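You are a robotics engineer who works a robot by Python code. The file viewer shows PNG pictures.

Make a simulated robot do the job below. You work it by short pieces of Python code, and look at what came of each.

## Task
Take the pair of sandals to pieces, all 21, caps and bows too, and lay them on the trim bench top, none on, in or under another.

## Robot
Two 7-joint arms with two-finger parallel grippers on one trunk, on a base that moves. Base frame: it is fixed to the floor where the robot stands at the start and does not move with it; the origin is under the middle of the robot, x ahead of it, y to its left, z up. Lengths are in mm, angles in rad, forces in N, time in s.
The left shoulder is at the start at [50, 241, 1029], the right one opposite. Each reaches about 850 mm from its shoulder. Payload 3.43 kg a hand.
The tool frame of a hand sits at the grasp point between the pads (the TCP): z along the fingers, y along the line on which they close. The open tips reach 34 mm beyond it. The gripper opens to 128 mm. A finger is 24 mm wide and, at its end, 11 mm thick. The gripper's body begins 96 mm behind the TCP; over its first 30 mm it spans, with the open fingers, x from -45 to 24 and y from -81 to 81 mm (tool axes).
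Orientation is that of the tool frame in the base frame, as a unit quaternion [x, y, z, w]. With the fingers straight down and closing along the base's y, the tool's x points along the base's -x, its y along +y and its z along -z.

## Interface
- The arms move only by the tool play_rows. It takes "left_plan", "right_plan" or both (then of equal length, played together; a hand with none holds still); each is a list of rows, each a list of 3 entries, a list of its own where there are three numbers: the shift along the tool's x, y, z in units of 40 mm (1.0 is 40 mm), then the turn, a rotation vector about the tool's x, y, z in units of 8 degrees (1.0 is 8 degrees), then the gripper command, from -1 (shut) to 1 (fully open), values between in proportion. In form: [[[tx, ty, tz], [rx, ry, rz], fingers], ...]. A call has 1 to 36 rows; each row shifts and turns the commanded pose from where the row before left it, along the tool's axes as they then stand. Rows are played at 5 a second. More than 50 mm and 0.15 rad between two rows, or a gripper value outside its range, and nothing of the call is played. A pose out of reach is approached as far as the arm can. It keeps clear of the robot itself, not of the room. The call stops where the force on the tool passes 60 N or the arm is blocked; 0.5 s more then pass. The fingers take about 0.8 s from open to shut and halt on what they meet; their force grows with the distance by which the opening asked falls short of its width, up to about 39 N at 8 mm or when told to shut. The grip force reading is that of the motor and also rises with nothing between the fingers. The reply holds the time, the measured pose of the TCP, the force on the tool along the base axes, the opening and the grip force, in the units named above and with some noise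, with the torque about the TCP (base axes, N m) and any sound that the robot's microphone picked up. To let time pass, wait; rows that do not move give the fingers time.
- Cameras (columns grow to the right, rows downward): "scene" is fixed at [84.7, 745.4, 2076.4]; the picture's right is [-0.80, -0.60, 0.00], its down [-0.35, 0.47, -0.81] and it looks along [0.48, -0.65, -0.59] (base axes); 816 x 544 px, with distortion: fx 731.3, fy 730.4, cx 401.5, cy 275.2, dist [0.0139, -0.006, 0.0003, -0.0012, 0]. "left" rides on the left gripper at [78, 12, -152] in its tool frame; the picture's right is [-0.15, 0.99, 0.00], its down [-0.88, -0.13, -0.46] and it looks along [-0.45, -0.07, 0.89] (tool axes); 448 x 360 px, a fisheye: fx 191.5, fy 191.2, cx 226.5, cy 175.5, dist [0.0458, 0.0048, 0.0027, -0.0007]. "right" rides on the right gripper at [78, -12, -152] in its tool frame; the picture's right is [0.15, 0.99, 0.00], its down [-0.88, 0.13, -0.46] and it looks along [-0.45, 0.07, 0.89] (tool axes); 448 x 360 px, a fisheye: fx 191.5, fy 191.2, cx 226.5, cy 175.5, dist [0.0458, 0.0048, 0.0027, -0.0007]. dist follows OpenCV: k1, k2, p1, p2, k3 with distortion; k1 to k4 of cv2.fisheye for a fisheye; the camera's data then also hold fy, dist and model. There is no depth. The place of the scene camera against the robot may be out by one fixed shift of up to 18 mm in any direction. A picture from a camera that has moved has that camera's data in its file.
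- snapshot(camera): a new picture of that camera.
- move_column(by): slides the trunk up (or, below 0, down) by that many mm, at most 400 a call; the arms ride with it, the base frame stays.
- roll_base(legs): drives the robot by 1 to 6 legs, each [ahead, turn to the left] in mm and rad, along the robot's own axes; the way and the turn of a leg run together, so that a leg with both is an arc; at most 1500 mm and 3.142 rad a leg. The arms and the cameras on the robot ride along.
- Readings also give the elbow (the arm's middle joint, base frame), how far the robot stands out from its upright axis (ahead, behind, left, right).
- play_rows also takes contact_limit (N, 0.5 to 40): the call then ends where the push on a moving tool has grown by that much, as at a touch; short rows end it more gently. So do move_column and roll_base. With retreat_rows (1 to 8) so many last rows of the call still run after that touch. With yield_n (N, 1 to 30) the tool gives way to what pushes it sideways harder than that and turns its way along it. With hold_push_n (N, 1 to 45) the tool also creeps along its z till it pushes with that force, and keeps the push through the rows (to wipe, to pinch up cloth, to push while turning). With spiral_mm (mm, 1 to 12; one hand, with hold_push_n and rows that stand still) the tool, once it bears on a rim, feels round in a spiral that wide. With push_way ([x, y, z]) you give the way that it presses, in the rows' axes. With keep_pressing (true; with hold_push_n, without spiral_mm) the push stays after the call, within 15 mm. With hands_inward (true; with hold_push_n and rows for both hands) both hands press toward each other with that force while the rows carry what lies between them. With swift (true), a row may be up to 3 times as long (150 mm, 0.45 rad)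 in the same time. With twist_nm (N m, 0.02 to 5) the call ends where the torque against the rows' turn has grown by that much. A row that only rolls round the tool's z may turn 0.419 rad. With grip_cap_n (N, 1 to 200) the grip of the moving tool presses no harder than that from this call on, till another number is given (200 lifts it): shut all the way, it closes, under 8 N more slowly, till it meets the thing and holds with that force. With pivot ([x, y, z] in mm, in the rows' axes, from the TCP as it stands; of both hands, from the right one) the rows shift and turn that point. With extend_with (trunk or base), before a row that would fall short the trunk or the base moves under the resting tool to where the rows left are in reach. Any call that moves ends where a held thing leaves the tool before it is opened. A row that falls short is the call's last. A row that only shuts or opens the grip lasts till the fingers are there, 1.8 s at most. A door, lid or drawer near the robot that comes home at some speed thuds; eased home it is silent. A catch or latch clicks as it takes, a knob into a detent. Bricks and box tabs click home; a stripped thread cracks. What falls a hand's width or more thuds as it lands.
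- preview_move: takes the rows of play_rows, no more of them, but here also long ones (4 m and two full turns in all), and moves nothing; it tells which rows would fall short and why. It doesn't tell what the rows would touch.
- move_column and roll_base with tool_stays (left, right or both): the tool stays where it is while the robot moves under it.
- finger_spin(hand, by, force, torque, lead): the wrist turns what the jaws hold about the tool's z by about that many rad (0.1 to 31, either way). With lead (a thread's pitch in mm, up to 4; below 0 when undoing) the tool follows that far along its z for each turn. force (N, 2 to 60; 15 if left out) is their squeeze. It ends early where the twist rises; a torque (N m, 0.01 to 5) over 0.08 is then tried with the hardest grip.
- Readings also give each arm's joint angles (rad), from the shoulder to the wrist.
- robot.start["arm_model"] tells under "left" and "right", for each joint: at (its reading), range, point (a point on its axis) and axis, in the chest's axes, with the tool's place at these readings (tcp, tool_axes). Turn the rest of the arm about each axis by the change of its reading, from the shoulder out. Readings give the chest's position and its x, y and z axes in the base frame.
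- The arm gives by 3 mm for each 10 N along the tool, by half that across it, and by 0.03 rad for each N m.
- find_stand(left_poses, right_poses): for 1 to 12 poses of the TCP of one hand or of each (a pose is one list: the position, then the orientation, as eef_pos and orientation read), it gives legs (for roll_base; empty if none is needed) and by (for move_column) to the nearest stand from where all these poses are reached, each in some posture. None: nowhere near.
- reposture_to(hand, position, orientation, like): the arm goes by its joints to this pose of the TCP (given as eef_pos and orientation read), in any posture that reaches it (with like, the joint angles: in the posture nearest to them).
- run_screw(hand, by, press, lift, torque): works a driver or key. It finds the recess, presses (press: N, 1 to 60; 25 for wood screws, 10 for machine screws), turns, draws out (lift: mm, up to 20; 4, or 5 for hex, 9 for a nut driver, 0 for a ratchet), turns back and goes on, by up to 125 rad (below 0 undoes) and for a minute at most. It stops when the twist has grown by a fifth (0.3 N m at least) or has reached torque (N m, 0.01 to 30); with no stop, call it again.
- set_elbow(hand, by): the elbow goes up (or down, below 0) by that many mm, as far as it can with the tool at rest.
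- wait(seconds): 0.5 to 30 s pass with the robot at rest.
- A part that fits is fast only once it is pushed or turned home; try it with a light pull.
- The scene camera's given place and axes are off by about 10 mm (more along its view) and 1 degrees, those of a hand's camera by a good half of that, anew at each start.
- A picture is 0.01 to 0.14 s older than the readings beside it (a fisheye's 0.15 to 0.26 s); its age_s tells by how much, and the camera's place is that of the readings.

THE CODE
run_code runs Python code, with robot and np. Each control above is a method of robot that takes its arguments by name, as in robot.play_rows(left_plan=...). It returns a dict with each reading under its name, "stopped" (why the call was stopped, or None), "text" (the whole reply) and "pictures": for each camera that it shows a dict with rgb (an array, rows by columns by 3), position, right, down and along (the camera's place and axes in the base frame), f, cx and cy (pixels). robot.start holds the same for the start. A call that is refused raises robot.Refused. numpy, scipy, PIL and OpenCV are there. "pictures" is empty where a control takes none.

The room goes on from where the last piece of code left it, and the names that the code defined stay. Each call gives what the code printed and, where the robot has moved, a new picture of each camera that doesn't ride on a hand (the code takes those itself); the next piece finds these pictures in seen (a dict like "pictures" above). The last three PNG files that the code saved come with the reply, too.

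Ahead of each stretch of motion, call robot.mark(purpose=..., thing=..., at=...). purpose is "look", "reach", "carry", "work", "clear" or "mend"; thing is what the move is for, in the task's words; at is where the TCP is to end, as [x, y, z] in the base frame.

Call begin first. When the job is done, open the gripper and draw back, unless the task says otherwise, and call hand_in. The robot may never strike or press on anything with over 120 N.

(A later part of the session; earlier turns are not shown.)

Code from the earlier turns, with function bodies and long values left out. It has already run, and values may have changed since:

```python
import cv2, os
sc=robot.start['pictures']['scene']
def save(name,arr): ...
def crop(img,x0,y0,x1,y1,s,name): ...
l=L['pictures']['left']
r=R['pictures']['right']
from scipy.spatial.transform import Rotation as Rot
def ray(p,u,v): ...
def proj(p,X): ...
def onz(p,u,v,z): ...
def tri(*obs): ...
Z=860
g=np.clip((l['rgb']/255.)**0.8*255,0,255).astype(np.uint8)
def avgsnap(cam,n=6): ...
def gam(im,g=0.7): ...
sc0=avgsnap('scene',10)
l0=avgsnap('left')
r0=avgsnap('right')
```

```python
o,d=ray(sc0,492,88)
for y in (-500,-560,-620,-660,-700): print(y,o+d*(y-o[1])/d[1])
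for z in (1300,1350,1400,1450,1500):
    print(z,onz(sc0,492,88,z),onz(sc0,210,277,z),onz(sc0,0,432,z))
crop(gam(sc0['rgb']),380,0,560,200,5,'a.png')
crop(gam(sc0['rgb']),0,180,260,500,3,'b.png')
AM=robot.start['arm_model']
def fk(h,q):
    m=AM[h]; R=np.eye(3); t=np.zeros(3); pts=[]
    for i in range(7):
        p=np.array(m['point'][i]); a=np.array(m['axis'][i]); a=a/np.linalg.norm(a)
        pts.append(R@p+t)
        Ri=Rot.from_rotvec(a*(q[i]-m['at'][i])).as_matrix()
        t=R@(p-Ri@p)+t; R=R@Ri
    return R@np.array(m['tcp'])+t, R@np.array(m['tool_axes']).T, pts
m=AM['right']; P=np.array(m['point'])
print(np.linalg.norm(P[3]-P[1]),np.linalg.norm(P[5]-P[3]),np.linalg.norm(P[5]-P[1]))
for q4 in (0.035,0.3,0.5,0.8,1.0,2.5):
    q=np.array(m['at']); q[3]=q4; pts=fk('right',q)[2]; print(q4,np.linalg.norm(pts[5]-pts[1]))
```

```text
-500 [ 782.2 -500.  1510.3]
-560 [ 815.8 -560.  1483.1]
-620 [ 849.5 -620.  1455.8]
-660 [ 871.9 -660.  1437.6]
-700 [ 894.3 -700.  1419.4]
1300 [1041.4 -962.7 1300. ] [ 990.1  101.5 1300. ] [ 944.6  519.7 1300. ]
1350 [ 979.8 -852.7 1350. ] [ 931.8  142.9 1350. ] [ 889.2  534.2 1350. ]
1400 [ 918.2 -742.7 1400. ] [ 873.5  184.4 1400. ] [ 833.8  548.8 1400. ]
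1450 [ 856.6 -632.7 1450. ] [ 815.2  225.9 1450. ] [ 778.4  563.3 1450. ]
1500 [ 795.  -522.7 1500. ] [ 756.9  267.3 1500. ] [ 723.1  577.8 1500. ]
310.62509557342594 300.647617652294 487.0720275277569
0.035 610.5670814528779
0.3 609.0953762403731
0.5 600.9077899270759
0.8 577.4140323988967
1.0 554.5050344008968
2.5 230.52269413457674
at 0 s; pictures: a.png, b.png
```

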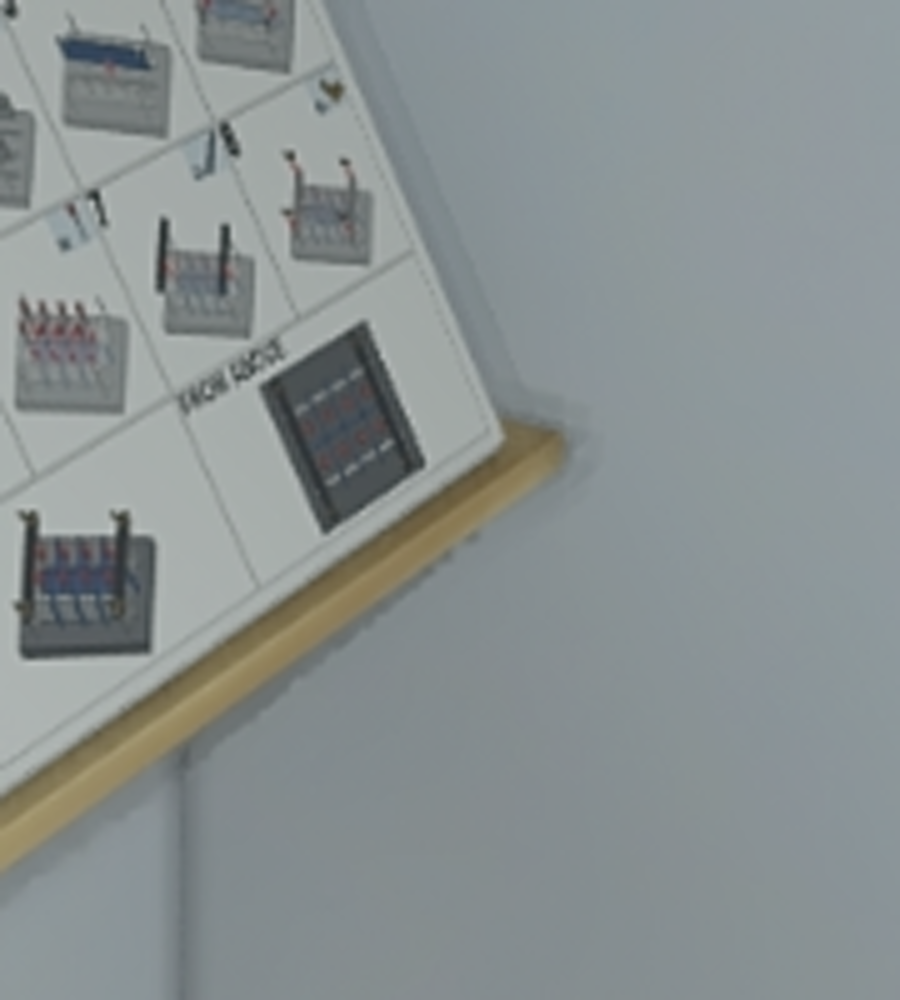

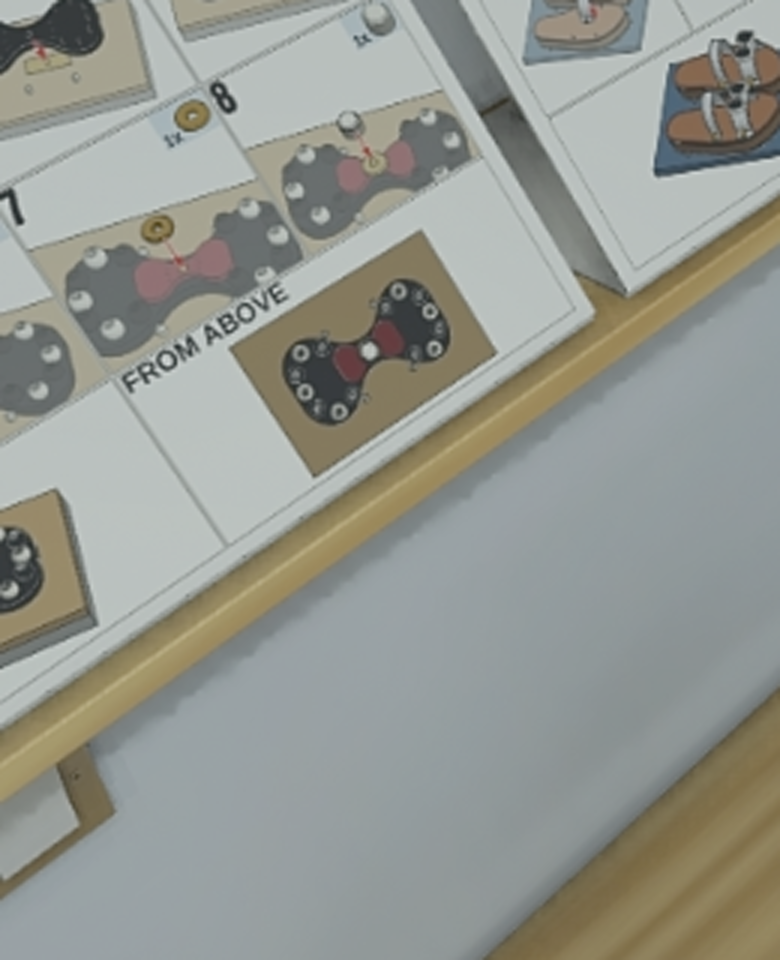

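```python
from scipy.spatial.transform import Slerp
from scipy.interpolate import PchipInterpolator
ST=dict(robot.start)
D0=np.diag([-1.,1,-1])
def Rd(yaw,tilt=0.,roll=0.):
    return Rot.from_euler('z',yaw,degrees=True).as_matrix()@D0@Rot.from_euler('y',tilt,degrees=True).as_matrix()@Rot.from_euler('x',roll,degrees=True).as_matrix()
def pose(h): return np.array(ST[h+'_eef_pos'],float),Rot.from_quat(ST[h+'_orientation']).as_matrix()
GW={'left':128.,'right':128.}
CMD={h:pose(h) for h in ('left','right')}
def upd(res,show=None):
    for k,v in res.items():
        if k not in('pictures',): ST[k]=v
    if show:
        for h in ([show] if isinstance(show,str) else show):
            p,R=pose(h); yaw=np.degrees(np.arctan2(-R[0,1],R[1,1]))
            print(h,'t',ST['time_s'],'pos',p,'yaw %.1f'%yaw,'z',np.round(R[:,2],3).tolist(),'F',ST[h+'_contact_force'],'gap',ST[h+'_finger_gap'],'grip',ST[h+'_grasp_force'],'stop:',res['stopped'])
        extra=[ln for ln in res['text'].split('\n') if not any(ln.startswith(s) for s in ('left_','right_','time_s','trunk travel','robot x','stands out','chest '))]
        if extra: print('   ',extra)
    return res
def mkrows(p0,R0,poses,ws):
    rows=[];p,R=p0,R0
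    for (q,S),w in zip(poses,ws):
        t=R.T@(q-p)/40; r=Rot.from_matrix(R.T@S).as_rotvec()/np.radians(8)
        rows.append([[float(x) for x in t],[float(x) for x in r],float(np.clip(w/64-1,-1,1))]); p,R=q,S
    return rows
def path(p0,R0,w0,wps,step=42.,rstep=0.13,rad=25.,n=None,ease=(True,True)):
    """wps: list of (pos,R or None,width or None); corners are rounded, speed eases in and out"""
    P=[np.array(p0,float)];RR=[R0];W=[w0]
    for q,S,w in wps:
        P.append(np.array(q,float));RR.append(RR[-1] if S is None else S);W.append(W[-1] if w is None else w)
    seg=[max(np.linalg.norm(P[i+1]-P[i])/step,Rot.from_matrix(RR[i].T@RR[i+1]).magnitude()/rstep,1e-3) for i in range(len(wps))]
    s=np.r_[0,np.cumsum(seg)];P=np.array(P)
    lin=lambda x:np.array([np.interp(x,s,P[:,k]) for k in range(3)])
    hw=[0]+[min(rad/step,seg[i-1]/2,seg[i]/2) for i in range(1,len(seg))]+[0]
    def pos(x):
        for i in range(1,len(seg)):
            if abs(x-s[i])<hw[i]:
                u=(x-s[i]+hw[i])/(2*hw[i]); return (1-u)**2*lin(s[i]-hw[i])+2*u*(1-u)*P[i]+u*u*lin(s[i]+hw[i])
        return lin(x)
    sl=Slerp(s,Rot.from_matrix(RR))
    def prof(N):
        v=np.ones(N)
        for k,f in enumerate((0.35,0.7)):
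            if k<N:
                if ease[0]: v[k]=min(v[k],f)
                if ease[1]: v[N-1-k]=min(v[N-1-k],f)
        return v
    N=n or 1
    while n is None and prof(N).sum()<s[-1]: N+=1
    v=prof(N); xs=np.clip(np.cumsum(v)/v.sum()*s[-1],0,s[-1])
    return [(pos(x),sl(x).as_matrix()) for x in xs],[float(np.interp(x,s,W)) for x in xs]
def plan(h,wps,**k):
    p0,R0=CMD[h]; ps,ws=path(p0,R0,GW[h],wps,**k); return mkrows(p0,R0,ps,ws),ps[-1],ws[-1]
def go(h,wps,pk={},hold=0,show=True,**k):
    rows,end,w=plan(h,wps,**pk); rows+= [[[0,0,0],[0,0,0],rows[-1][2]]]*hold
    res=robot.play_rows(**{h+'_plan':rows},**k); upd(res,h if show else None)
    GW[h]=w; CMD[h]=end if not res['stopped'] else pose(h)
    return res
def prev(h,wps,pk={}):
    print(robot.preview_move(**{h+'_plan':plan(h,wps,**pk)[0]})['text'])
prev('left',[((420,150,1050),Rd(-17),None)])
prev('right',[((400,-200,1050),Rd(-17),None)])
print(l['position'],l0['position'],[robot.snapshot(camera='left')['pictures']['left']['position'].tolist() for _ in range(3)])
print(robot.snapshot(camera='left')['taken'])
```

```text
every row is in reach
every row is in reach
[ 355.    94.2 1320.7] [ 355.    94.2 1320.7] [[355.0, 94.2, 1320.7], [355.0, 94.2, 1320.7], [355.0, 94.2, 1320.7]]
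at 0 s; pictures: scene
```

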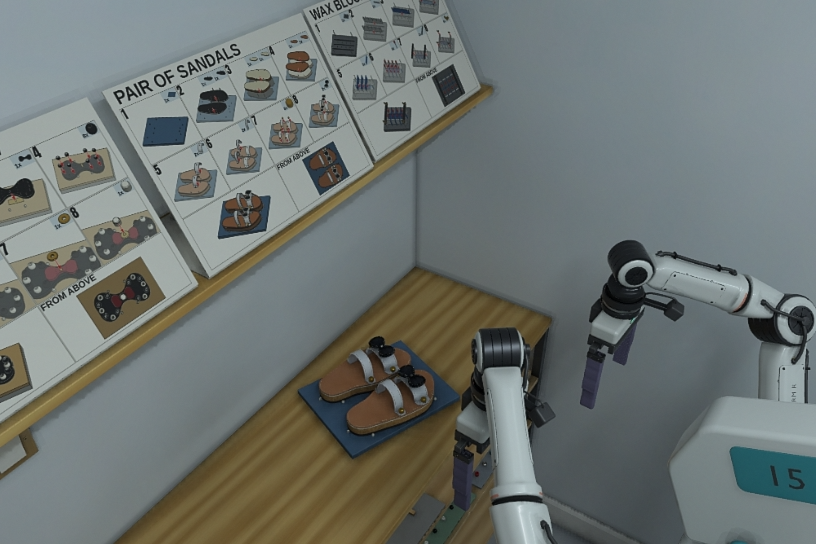

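```python
def go2(wl,wr,**k):
    nl=len(plan('left',wl)[0]); nr=len(plan('right',wr)[0]); n=max(nl,nr)
    a,ea,wa=plan('left',wl,n=n); b,eb,wb=plan('right',wr,n=n)
    res=upd(robot.play_rows(left_plan=a,right_plan=b,**k),['left','right'])
    GW['left'],GW['right']=wa,wb
    CMD['left'],CMD['right']=(ea,eb) if not res['stopped'] else (pose('left'),pose('right'))
    return res
robot.mark(purpose='reach',thing='pair of sandals',at=[760,-250,1050])
res=upd(robot.move_column(by=120,tool_stays='both'),['left','right'])
CMD={h:pose(h) for h in ('left','right')}
go2([((450,120,1050),Rd(-17),None)],[((420,-200,1050),Rd(-17),None)])
print(ST['chest position'],ST['left_elbow'],ST['right_elbow'],ST['left_joint angles'],ST['right_joint angles'],ST['stands out'])
l1=avgsnap('left',4); r1=avgsnap('right',4)
save('hands.png',cv2.resize(np.hstack([l1['rgb'],r1['rgb']]),None,fx=2,fy=2,interpolation=cv2.INTER_CUBIC))
```

```text
left t 2.5 pos [ 432.5   83.2 1167.3] yaw -0.0 z [0.0, -0.002, -1.0] F [0.2, -0.1, 0.0] gap 127.8 grip 0.0 stop: None
right t 2.5 pos [ 373.4 -232.6 1155.6] yaw -0.2 z [0.0, 0.0, -1.0] F [-0.2, -0.3, 0.1] gap 127.9 grip 0.1 stop: None
left t 3.9 pos [ 449.2  121.5 1051.8] yaw -16.9 z [0.0, 0.002, -1.0] F [0.4, -0.3, -0.1] gap 127.8 grip 0.1 stop: None
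right t 3.9 pos [ 419.6 -199.3 1050.6] yaw -16.9 z [0.002, 0.002, -1.0] F [-0.7, 0.3, -0.6] gap 127.9 grip 0.1 stop: None
    ["left joints allow a turn about the tool's z of: [0.698, -5.76]", "right joints allow a turn about the tool's z of: [1.745, -4.363]"]
[0.4, 0.7, 1149.1] [286.5, 373.5, 1298.2] [225.2, -423.9, 1329.9] [2.157, 0.503, -1.906, 1.665, -1.068, 1.504, -2.379] [-0.721, 2.463, 0.934, 1.857, 2.171, -1.391, 1.203] [498.0, 280.0, 442.0, 496.0]
at 4 s; pictures: scene, hands.png
```

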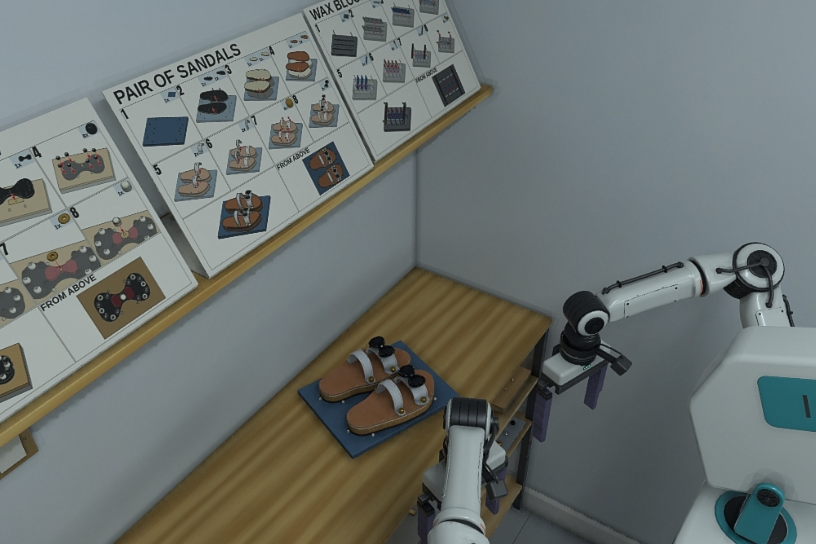

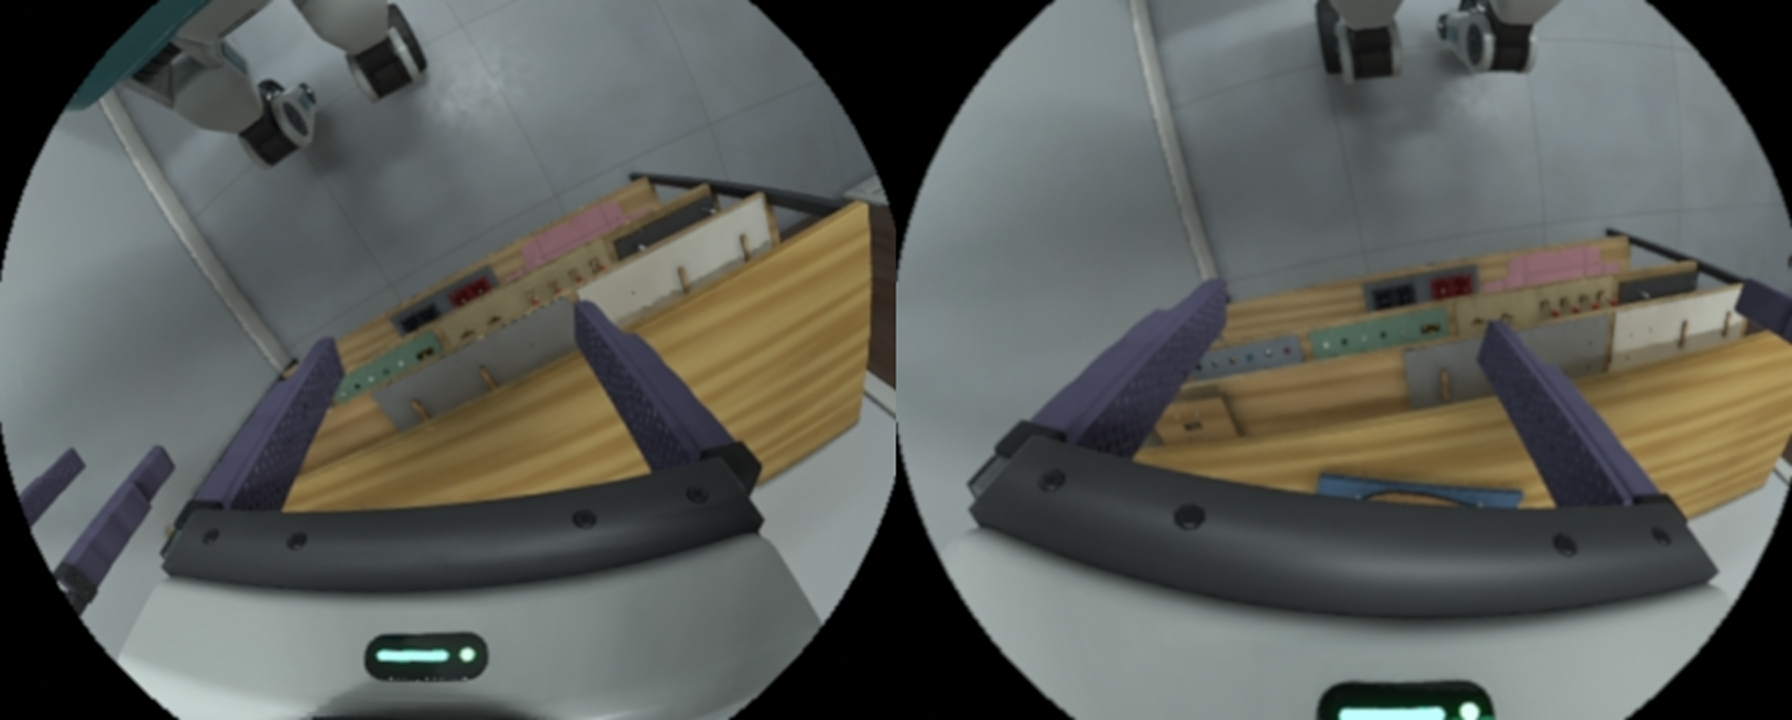

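```python
robot.mark(purpose='reach',thing='pair of sandals',at=[766,-243,1050])
res=upd(robot.roll_base(legs=[[175,-0.25],[175,0.25]]),['left','right'])
CMD={h:pose(h) for h in ('left','right')}
print(ST['robot x, y, heading'],ST['chest position'],ST['chest axes'])
l2=avgsnap('left',8); r2=avgsnap('right',8)
crop(l2['rgb'],0,0,448,300,3,'a.png');crop(r2['rgb'],0,0,448,300,3,'b.png')
```

```text
left t 7.0 pos [ 796.8   79.7 1052.7] yaw -16.7 z [-0.001, 0.004, -1.0] F [0.2, 0.2, -0.2] gap 127.8 grip 0.0 stop: None
right t 7.0 pos [ 767.7 -240.1 1051. ] yaw -16.7 z [0.004, -0.001, -1.0] F [1.4, 0.3, 0.4] gap 127.9 grip 0.0 stop: None
[349.2, -41.9, 0.001] [346.2, -43.0, 1148.7] [[1.0, 0.0031, -0.0001], [-0.0031, 1.0, 0.0], [0.0001, 0.0, 1.0]]
at 7 s; pictures: scene, a.png, b.png
```

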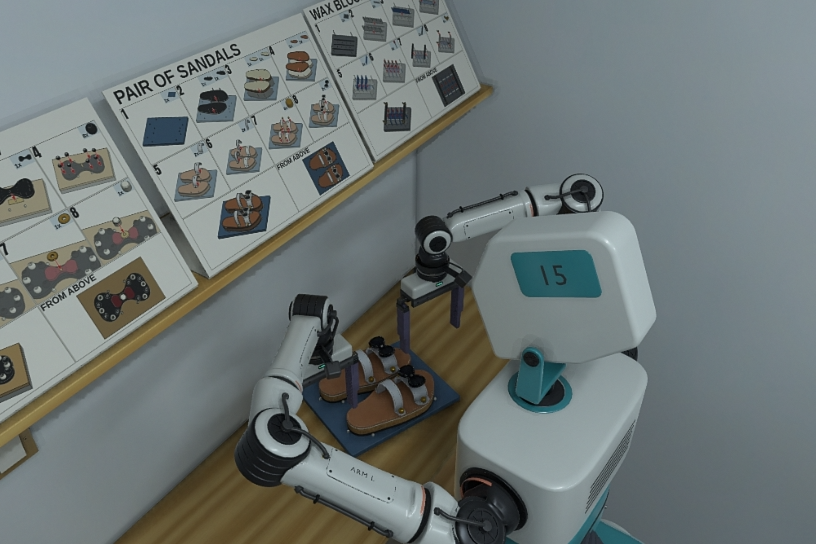

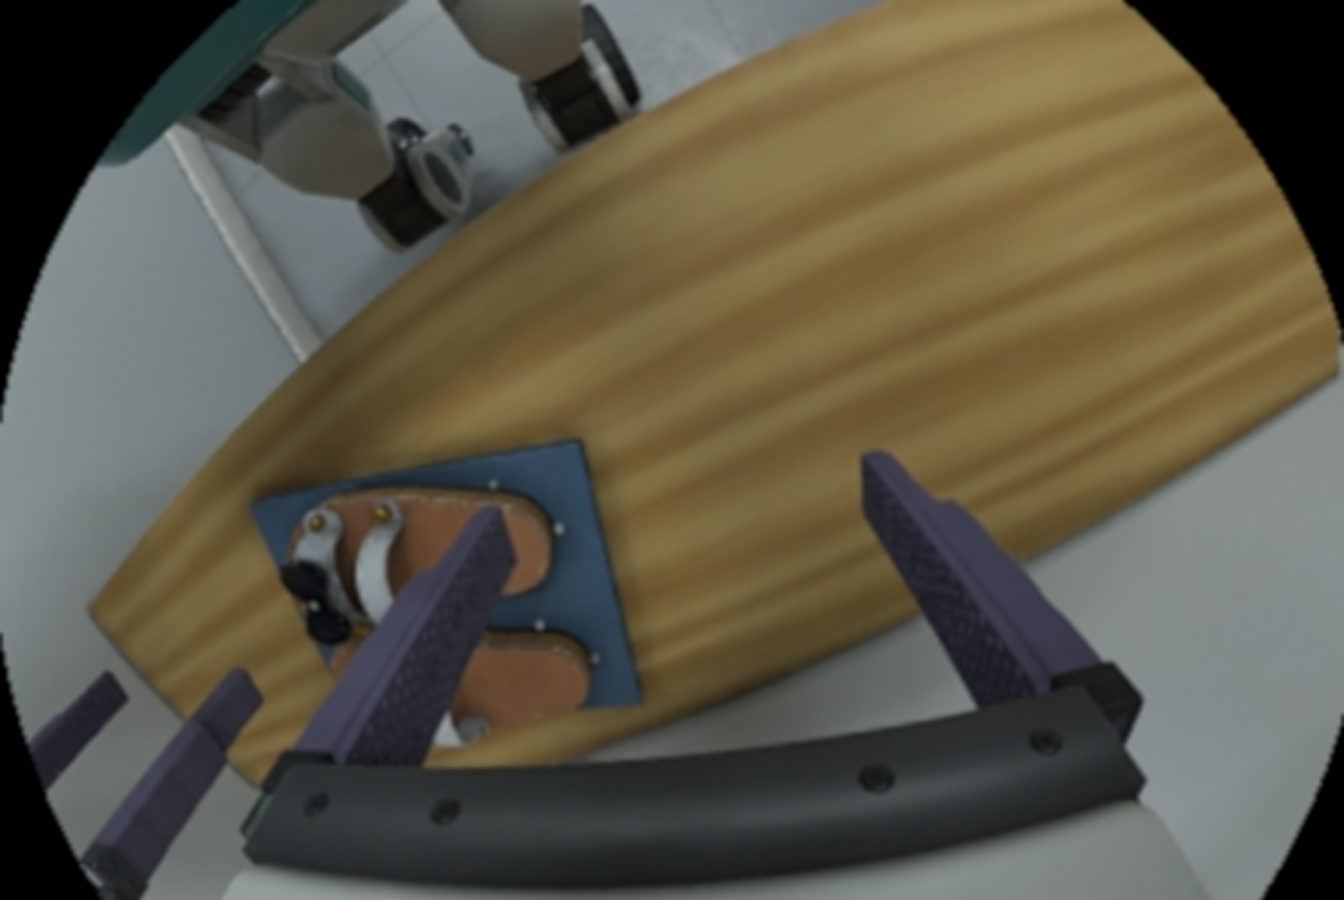

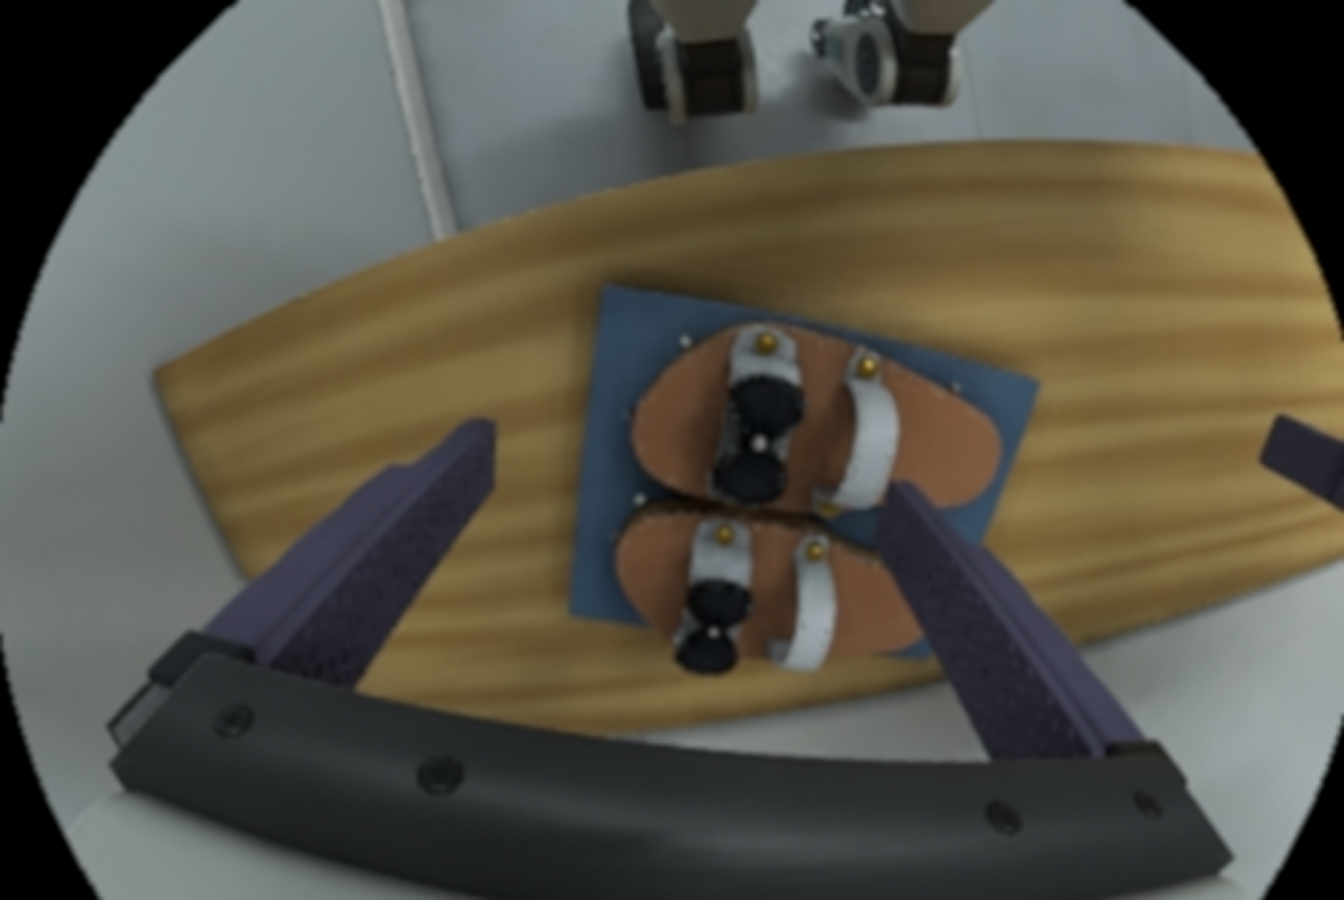

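```python
def zoom(p,x0,y0,x1,y1,s,name,g=0.7,marks=None,grid=10):
    im=gam(p['rgb'] if isinstance(p,dict) else p,g)
    c=cv2.resize(im[y0:y1,x0:x1],None,fx=s,fy=s,interpolation=cv2.INTER_CUBIC).copy()
    f=lambda u,v:(int(round((u-x0+.5)*s-.5)),int(round((v-y0+.5)*s-.5)))
    if grid:
        for u in range((x0//grid+1)*grid,x1,grid):
            a=f(u,0)[0]; cv2.line(c,(a,0),(a,8),(255,255,0),1); cv2.putText(c,str(u),(a-12,20),0,0.4,(255,255,0),1)
        for v in range((y0//grid+1)*grid,y1,grid):
            a=f(0,v)[1]; cv2.line(c,(0,a),(8,a),(255,255,0),1); cv2.putText(c,str(v),(10,a+4),0,0.4,(255,255,0),1)
    if marks is not None:
        for u,v in marks: cv2.drawMarker(c,f(u,v),(255,0,0),cv2.MARKER_CROSS,9,1)
    save(name,c); return c
sc2=avgsnap('scene',8)
zoom(r2,180,85,355,235,8,'a.png'); zoom(l2,75,135,225,260,9,'b.png')
zoom(r2,140,125,320,190,8,'c.png',g=0.5)
def mount(p,h):
    P,R=pose(h); return R.T@(p['position']-P),R.T@np.stack([p['right'],p['down'],p['along']],1)
np.set_printoptions(precision=3,suppress=True)
print(mount(l2,'left'),mount(r2,'right'))
np.set_printoptions(precision=1,suppress=True)
```

```text
(array([  78.598,   11.774, -150.557]), array([[-0.147, -0.88 , -0.452],
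       [ 0.989, -0.13 , -0.069],
       [ 0.002, -0.458,  0.889]])) (array([  78.823,  -10.768, -152.62 ]), array([[ 0.147, -0.881, -0.449],
       [ 0.989,  0.13 ,  0.068],
       [-0.001, -0.454,  0.891]]))
at 7 s; pictures: a.png, b.png, c.png
```

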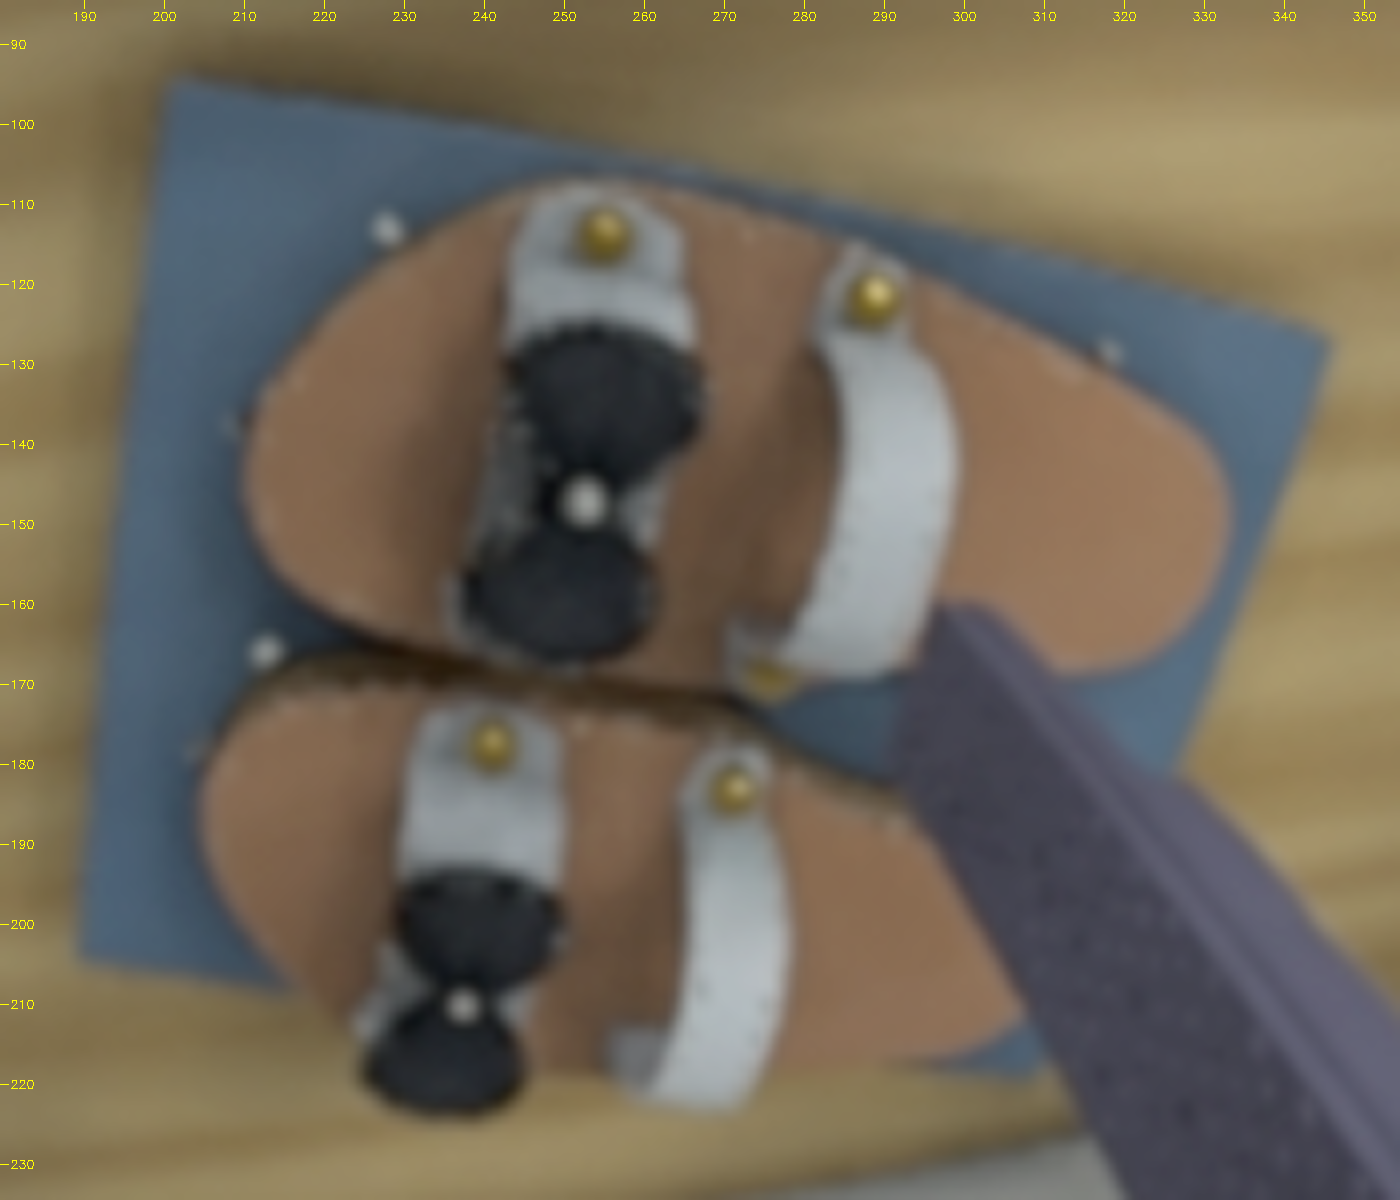

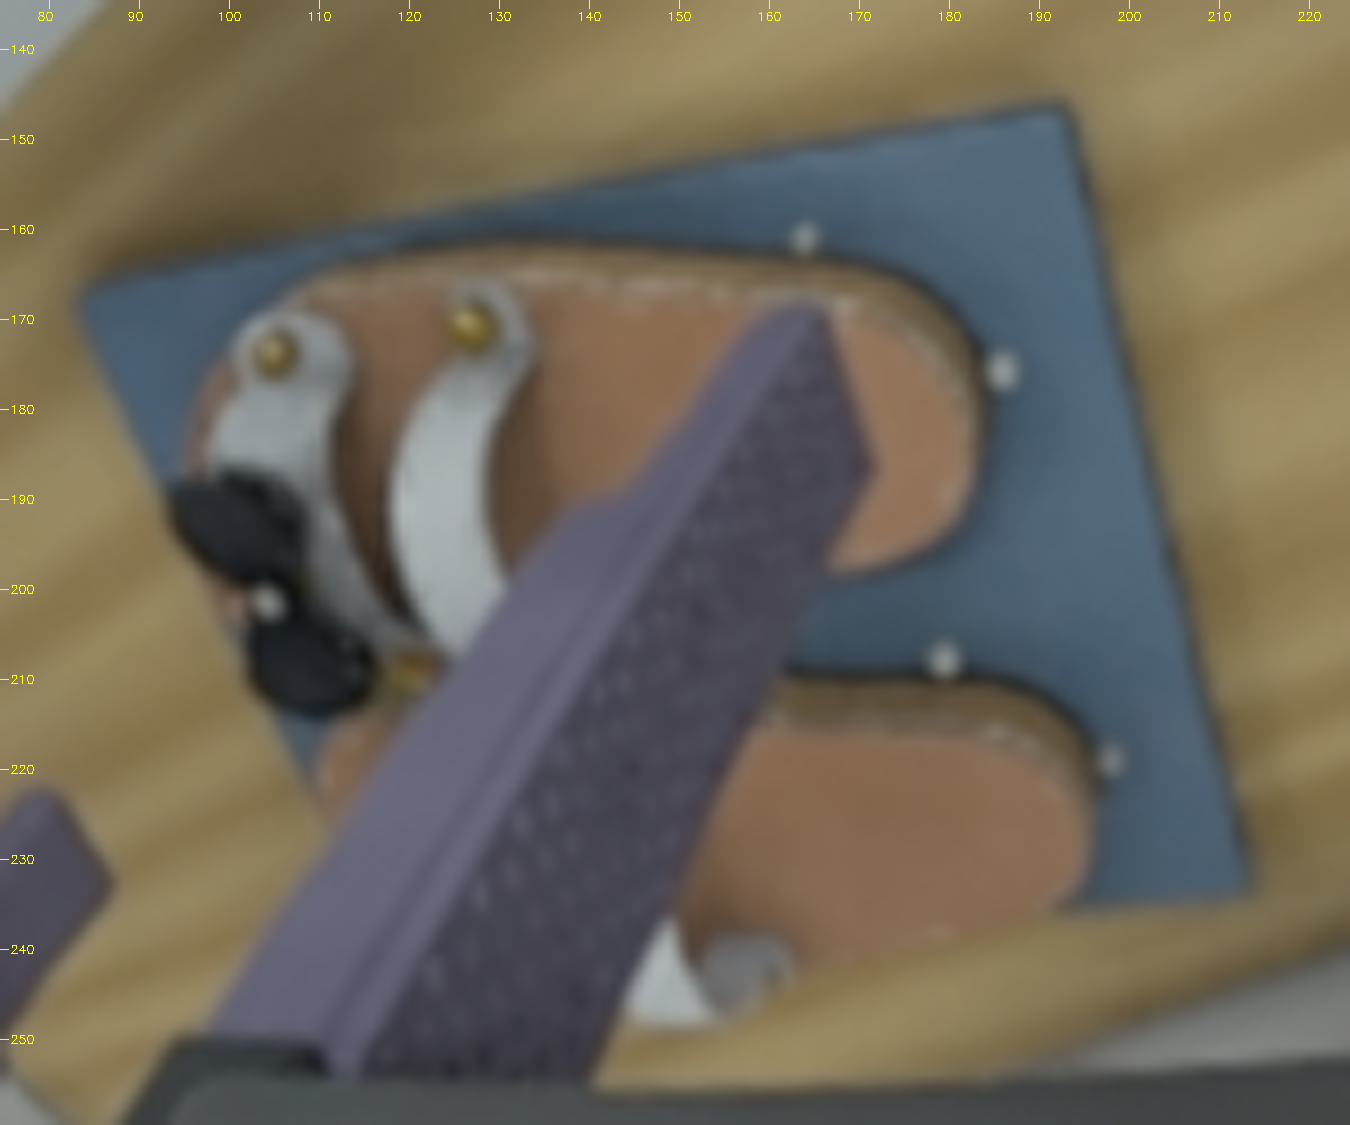

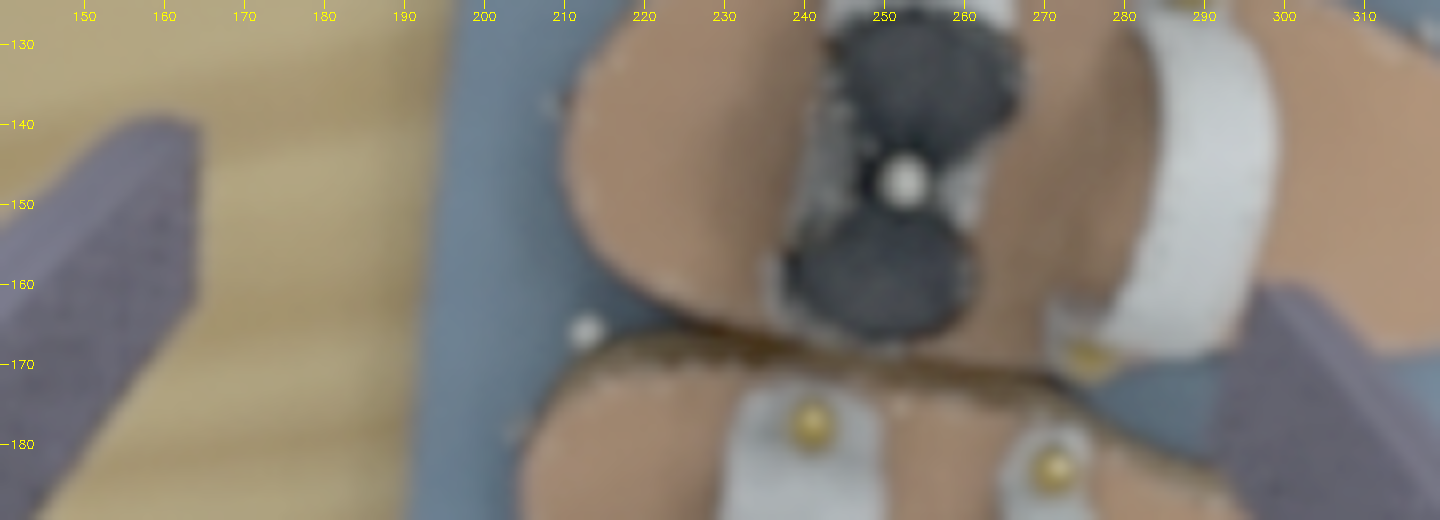

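```python
from scipy.optimize import least_squares
def orth(M):
    U,_,V=np.linalg.svd(M); return U@V
MN={'right':(np.array([78.,-12,-152]),orth(np.array([[0.1475,-0.8805,-0.4505],[0.989,0.131,0.067],[0,-0.4555,0.890]]))),
    'left':(np.array([78.,12,-152]),orth(np.array([[-0.1475,-0.8805,-0.4505],[0.989,-0.131,-0.067],[0,-0.4555,0.890]])))}
def camR(p): return orth(np.stack([p['right'],p['down'],p['along']],1))
def toolof(p,h):
    t,M=MN[h]; R=camR(p)@M.T; return p['position']-R@t,R
def corr(p,d):
    R=camR(p); q=dict(p); q['position']=p['position']+R@d[:3]; R2=R@Rot.from_rotvec(d[3:6]).as_matrix()
    q['right'],q['down'],q['along']=R2.T; return q
def toolcam(h):
    q=dict(r0); q['position']=MN[h][0]; q['right'],q['down'],q['along']=MN[h][1].T; return q
V={'sc':('scene',sc0),'l0':('left',l0),'r0':('right',r0),'l2':('left',l2),'r2':('right',r2)}
OBS={'sc':dict(FTi=(392.3,368.7),FIi=(370.9,378.9),NTo=(423.1,399.1),NIo=(401.0,410.2),Fb=(381.3,345.6),Nb=(411.2,374.8),pFe=(319.8,398.2),pFi=(342.8,401.2),pNe=(347.8,430.7),pNo=(372.6,434.3),pNt=(434.9,398.1),BR=(400.1,339.9),BL=(297.6,390.1),FL=(352.4,455.9),FR=(459.3,395.4)),
'r2':dict(NTo=(255.1,114.2),NIo=(288.9,121.8),FTi=(241.1,178.1),FIi=(271.3,183.3),Nb=(252.7,147.2),Fb=(237.3,210.2),pNt=(227.9,113.2),pNo=(318.2,128.6),FR=(200.6,93.9),FL=(346.4,126.8),BR=(189.2,204.3)),
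'l2':dict(NTo=(105.0,173.9),NIo=(126.9,170.9),Nb=(104.2,201.4),pNo=(164,161),pNe=(185.9,175.8),pFi=(179.4,207.9),pFe=(197.9,219.0),FL=(192.9,146.0),FR=(83.2,167.7),BL=(214.0,234.2)),
'l0':dict(NTo=(159.8,232.7),NIo=(177.1,236.0),pNo=(200.3,233.0),pNe=(210.4,242.9),Nb=(157.2,250.4),FL=(219.9,229.3)),
'r0':dict(NTo=(222.1,241.3),pNt=(209.1,231.9),pNo=(256.8,246.7),FR=(197.3,219.3),FL=(274.4,246.4))}
TIP={'right':[((12,-64,34),(164.7,140.2)),((-12,-64,34),(164.3,162.3)),((12,64,34),(296.3,160.2)),((-12,64,34),(290,180.3))],
     'left':[((12,-64,34),(166,168)),((-12,-64,34),(171.8,186.5))]}
for h in TIP: print(h,[(proj(toolcam(h),X)[0]-uv).round(1).tolist() for X,uv in TIP[h]])
zoom(l2,150,135,320,200,8,'a.png',marks=proj(toolcam('left'),[(a,b,34) for a in(12,-12) for b in (64,-64)]))
zoom(r2,140,125,320,190,8,'b.png',marks=proj(toolcam('right'),[(a,b,34) for a in(12,-12) for b in (64,-64)]))
```

```text
right [[2.9, 3.2], [2.8, 1.9], [-9.2, -0.1], [-8.7, -0.8]]
left [[-0.1, -7.9], [-0.1, -7.0]]
at 7 s; pictures: a.png, b.png
```

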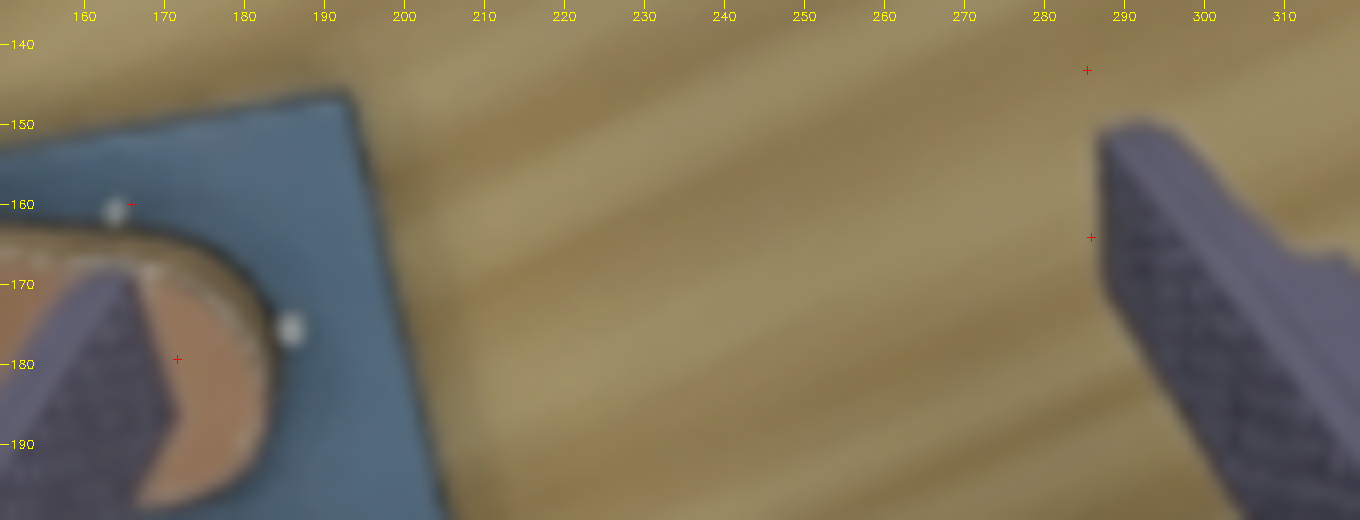

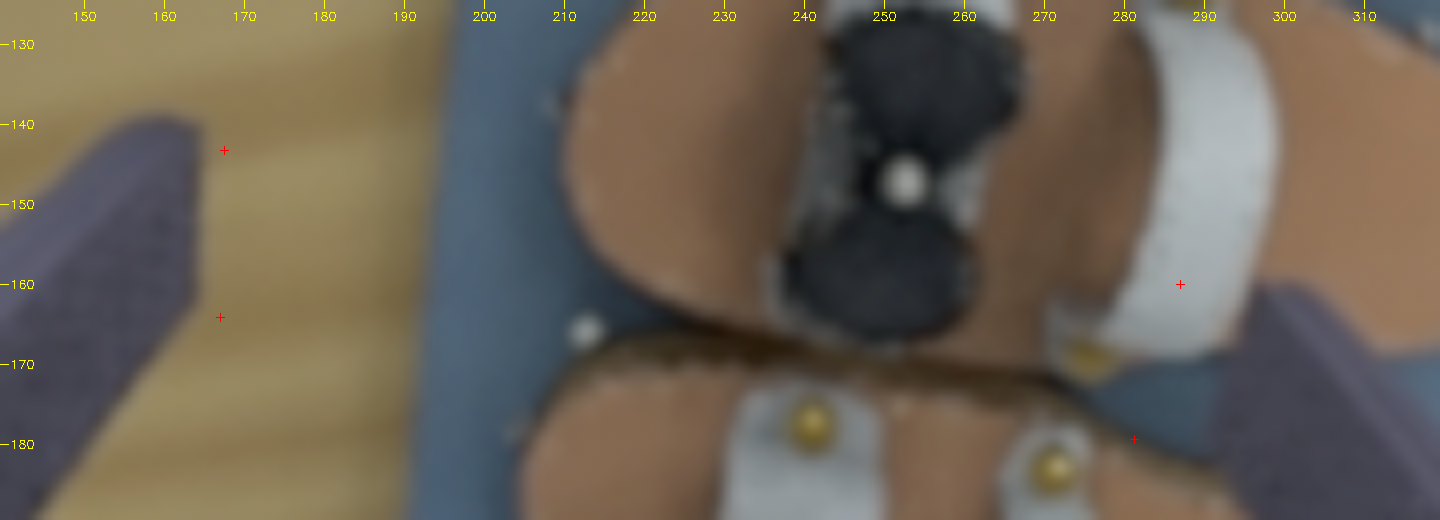

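```python
TIP['left']+=[((12,64,34),(286.7,150.9)),((-12,64,34),(287.3,170.8))]
PT={}
def BA(verbose=True,extra=None):
    global CAL,PT,VD
    names=sorted({n for o in OBS.values() for n in o if sum(n in oo for oo in OBS.values())>=2})
    vs=[v for v in OBS if V[v][0]!='scene']; cams=['scene','left','right']
    x0=[np.zeros(18),np.zeros(6*len(vs))]
    for n in names:
        x0.append(PT[n] if n in PT else tri(*[(V[v][1],*OBS[v][n]) for v in OBS if n in OBS[v]])[0])
    x0=np.concatenate(x0); nb=18+6*len(vs)
    def un(x):
        return {c:x[6*i:6*i+6] for i,c in enumerate(cams)},{v:x[18+6*i:24+6*i] for i,v in enumerate(vs)},{n:x[nb+3*i:nb+3*i+3] for i,n in enumerate(names)}
    def f(x,rep=False):
        C,Dv,P=un(x); out=[]
        out.append(C['scene']/np.array([14,14,22,.018,.018,.018]))
        for c in cams[1:]: out.append(C[c]/np.array([6,6,12,.01,.01,.01]))
        for v in vs: out.append(Dv[v]/(np.array([.7,.7,.7,.002,.002,.002])*(2 if v in('l0','r0') else 1)))
        for v in OBS:
            c,p=V[v]; q=corr(p,C[c]+(Dv[v] if v in Dv else 0)); ns=[n for n in OBS[v] if n in P]
            e=proj(q,[P[n] for n in ns])-np.array([OBS[v][n] for n in ns])
            if rep: print(v,{n:np.round(a,1).tolist() for n,a in zip(ns,e) if np.abs(a).max()>0.7},'rms %.2f'%np.sqrt((e**2).mean()))
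            out.append(e.ravel()/0.45)
        for h in TIP:
            e=proj(corr(toolcam(h),C[h]),[t[0] for t in TIP[h]])-np.array([t[1] for t in TIP[h]])
            if rep: print(h,'tips',e.round(1).tolist())
            out.append(e.ravel()/0.5)
        if extra: out.append(np.array(extra(P)))
        return np.concatenate(out)
    s=least_squares(f,x0,x_scale='jac',loss='soft_l1',f_scale=2.); CAL,VD,P=un(s.x); PT.update(P)
    if verbose:
        f(s.x,True); cov=np.linalg.inv(s.jac.T@s.jac); sd=np.sqrt(np.diag(cov))
        for c in cams: print(c,CAL[c][:3],np.degrees(CAL[c][3:]).round(2).tolist())
        for i,n in enumerate(names): print(n,PT[n],sd[nb+3*i:nb+3*i+3])
BA()
def C(p,h): return corr(p,CAL[h])
def CV(v): return corr(V[v][1],CAL[V[v][0]]+VD.get(v,0))
```

```text
sc {} rms 0.18
r2 {} rms 0.17
l2 {} rms 0.18
l0 {} rms 0.23
r0 {} rms 0.25
right tips [[0.1, -0.5], [-0.0, 0.5], [0.3, -0.5], [-0.4, 0.5]]
left tips [[0.0, -0.2], [0.4, 0.4], [-0.1, -0.6], [-0.2, 0.3]]
scene [-3.2  4.6 -3.5] [-0.34, -0.66, 0.3]
left [ 1.5 -8.1  1.6] [-0.03, -0.62, 0.36]
right [-1.8 -1.6 19.8] [-0.37, -0.41, -0.61]
BL [1021.3  -66.6  841.9] [ 9.4  6.8 11.8]
BR [ 937.1 -352.8  837.8] [4.2 3.6 5.8]
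FIi [ 885.7 -173.6  871.9] [2.  1.5 2.9]
FL [797.9   0.9 831.7] [1.5 1.5 2.9]
FR [ 710.  -282.4  832.7] [1.5 1.7 3. ]
FTi [ 866.7 -230.   871.9] [2.1 1.6 3.2]
Fb [ 908.6 -243.2  912.9] [2.4 1.6 3.1]
NIo [ 771.  -137.8  871.2] [1.3 1.4 2.2]
NTo [ 752.2 -194.4  870.6] [1.3 1.3 2.3]
Nb [ 794.9 -207.2  911.1] [1.3 1.2 2.3]
pFe [964.7 -81.6 836.2] [12.4 10.9 17.8]
pFi [ 911.4 -100.9  843.5] [ 8.4  9.1 13.9]
pNe [846.3 -42.  841.6] [2.2 2.1 4.1]
pNo [796.7 -67.9 838.9] [1.5 1.5 2.6]
pNt [ 750.4 -239.1  837.6] [1.5 1.6 2.8]
at 7 s; pictures: none, as the robot has not moved
```

```python
YAW=-17.2
EU=np.array([np.cos(np.radians(YAW)),np.sin(np.radians(YAW)),0]); EV=np.array([-EU[1],EU[0],0]); EZ=np.array([0,0,1.]); O=np.array([867.5,-176,0])
def W(u,v,z): return O+u*EU+v*EV+z*EZ
def UV(X): X=np.array(X)-O; return np.array([X@EU,X@EV,X[2]])
def ortho(p,z,u0,u1,v0,v1,s,name=None,g=0.7,marks=None,grid=10):
    # picture: columns = v (to the heel, rightwards), rows = u (away from the robot, downwards), as the hand camera sees it
    vv,uu=np.meshgrid(np.arange(v0,v1,1/s),np.arange(u0,u1,1/s))
    X=O+uu.reshape(-1,1)*EU+vv.reshape(-1,1)*EV+z*EZ; m=proj(p,X).astype(np.float32).reshape(*uu.shape,2)
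    c=cv2.remap(gam(p['rgb'],g),m[...,0],m[...,1],cv2.INTER_CUBIC)
    f=lambda u,v:(int(round((v-v0)*s)),int(round((u-u0)*s)))
    if grid:
        for v in range(int(v0//grid+1)*grid,int(v1),grid):
            a=f(0,v)[0]; cv2.line(c,(a,0),(a,6),(255,255,0),1); cv2.putText(c,str(v),(a-14,18),0,0.35,(255,255,0),1)
            for u in range(int(u0//grid+1)*grid,int(u1),grid): cv2.circle(c,f(u,v),0 if s<6 else 1,(0,255,255),-1)
        for u in range(int(u0//grid+1)*grid,int(u1),grid):
            a=f(u,0)[1]; cv2.line(c,(0,a),(6,a),(255,255,0),1); cv2.putText(c,str(u),(8,a+4),0,0.35,(255,255,0),1)
    if marks is not None:
        for u,v in marks: cv2.drawMarker(c,f(u,v),(255,0,0),cv2.MARKER_CROSS,9,1)
    if name: save(name,c)
    return c
for n in PT: print(n,UV(PT[n]))
ortho(CV('r2'),862,-130,130,-160,160,4,'a.png'); ortho(CV('sc'),862,-130,130,-160,160,4,'b.png')
a=ortho(CV('r2'),906,-110,110,-100,20,5); b=ortho(CV('sc'),906,-110,110,-100,20,5); c=ortho(CV('l2'),906,-110,110,-100,20,5); save('c.png',np.hstack([a,b,c]))
```

```text
BL [114.5 150.  841.9]
BR [ 118.7 -148.4  837.8]
FIi [ 16.7   7.7 871.9]
FL [-118.8  148.4  831.7]
FR [-119.  -148.2  832.7]
FTi [ 15.1 -51.8 871.9]
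Fb [ 59.1 -52.1 912.9]
NIo [-103.5    7.9  871.2]
NTo [-104.7  -51.7  870.6]
Nb [-60.2 -51.3 911.1]
pFe [ 64.9 118.9 836.2]
pFi [ 19.7  84.7 843.5]
pNe [-59.9 121.7 841.6]
pNo [-99.6  82.3 838.9]
pNt [-93.2 -94.9 837.6]
at 7 s; pictures: a.png, b.png, c.png
```

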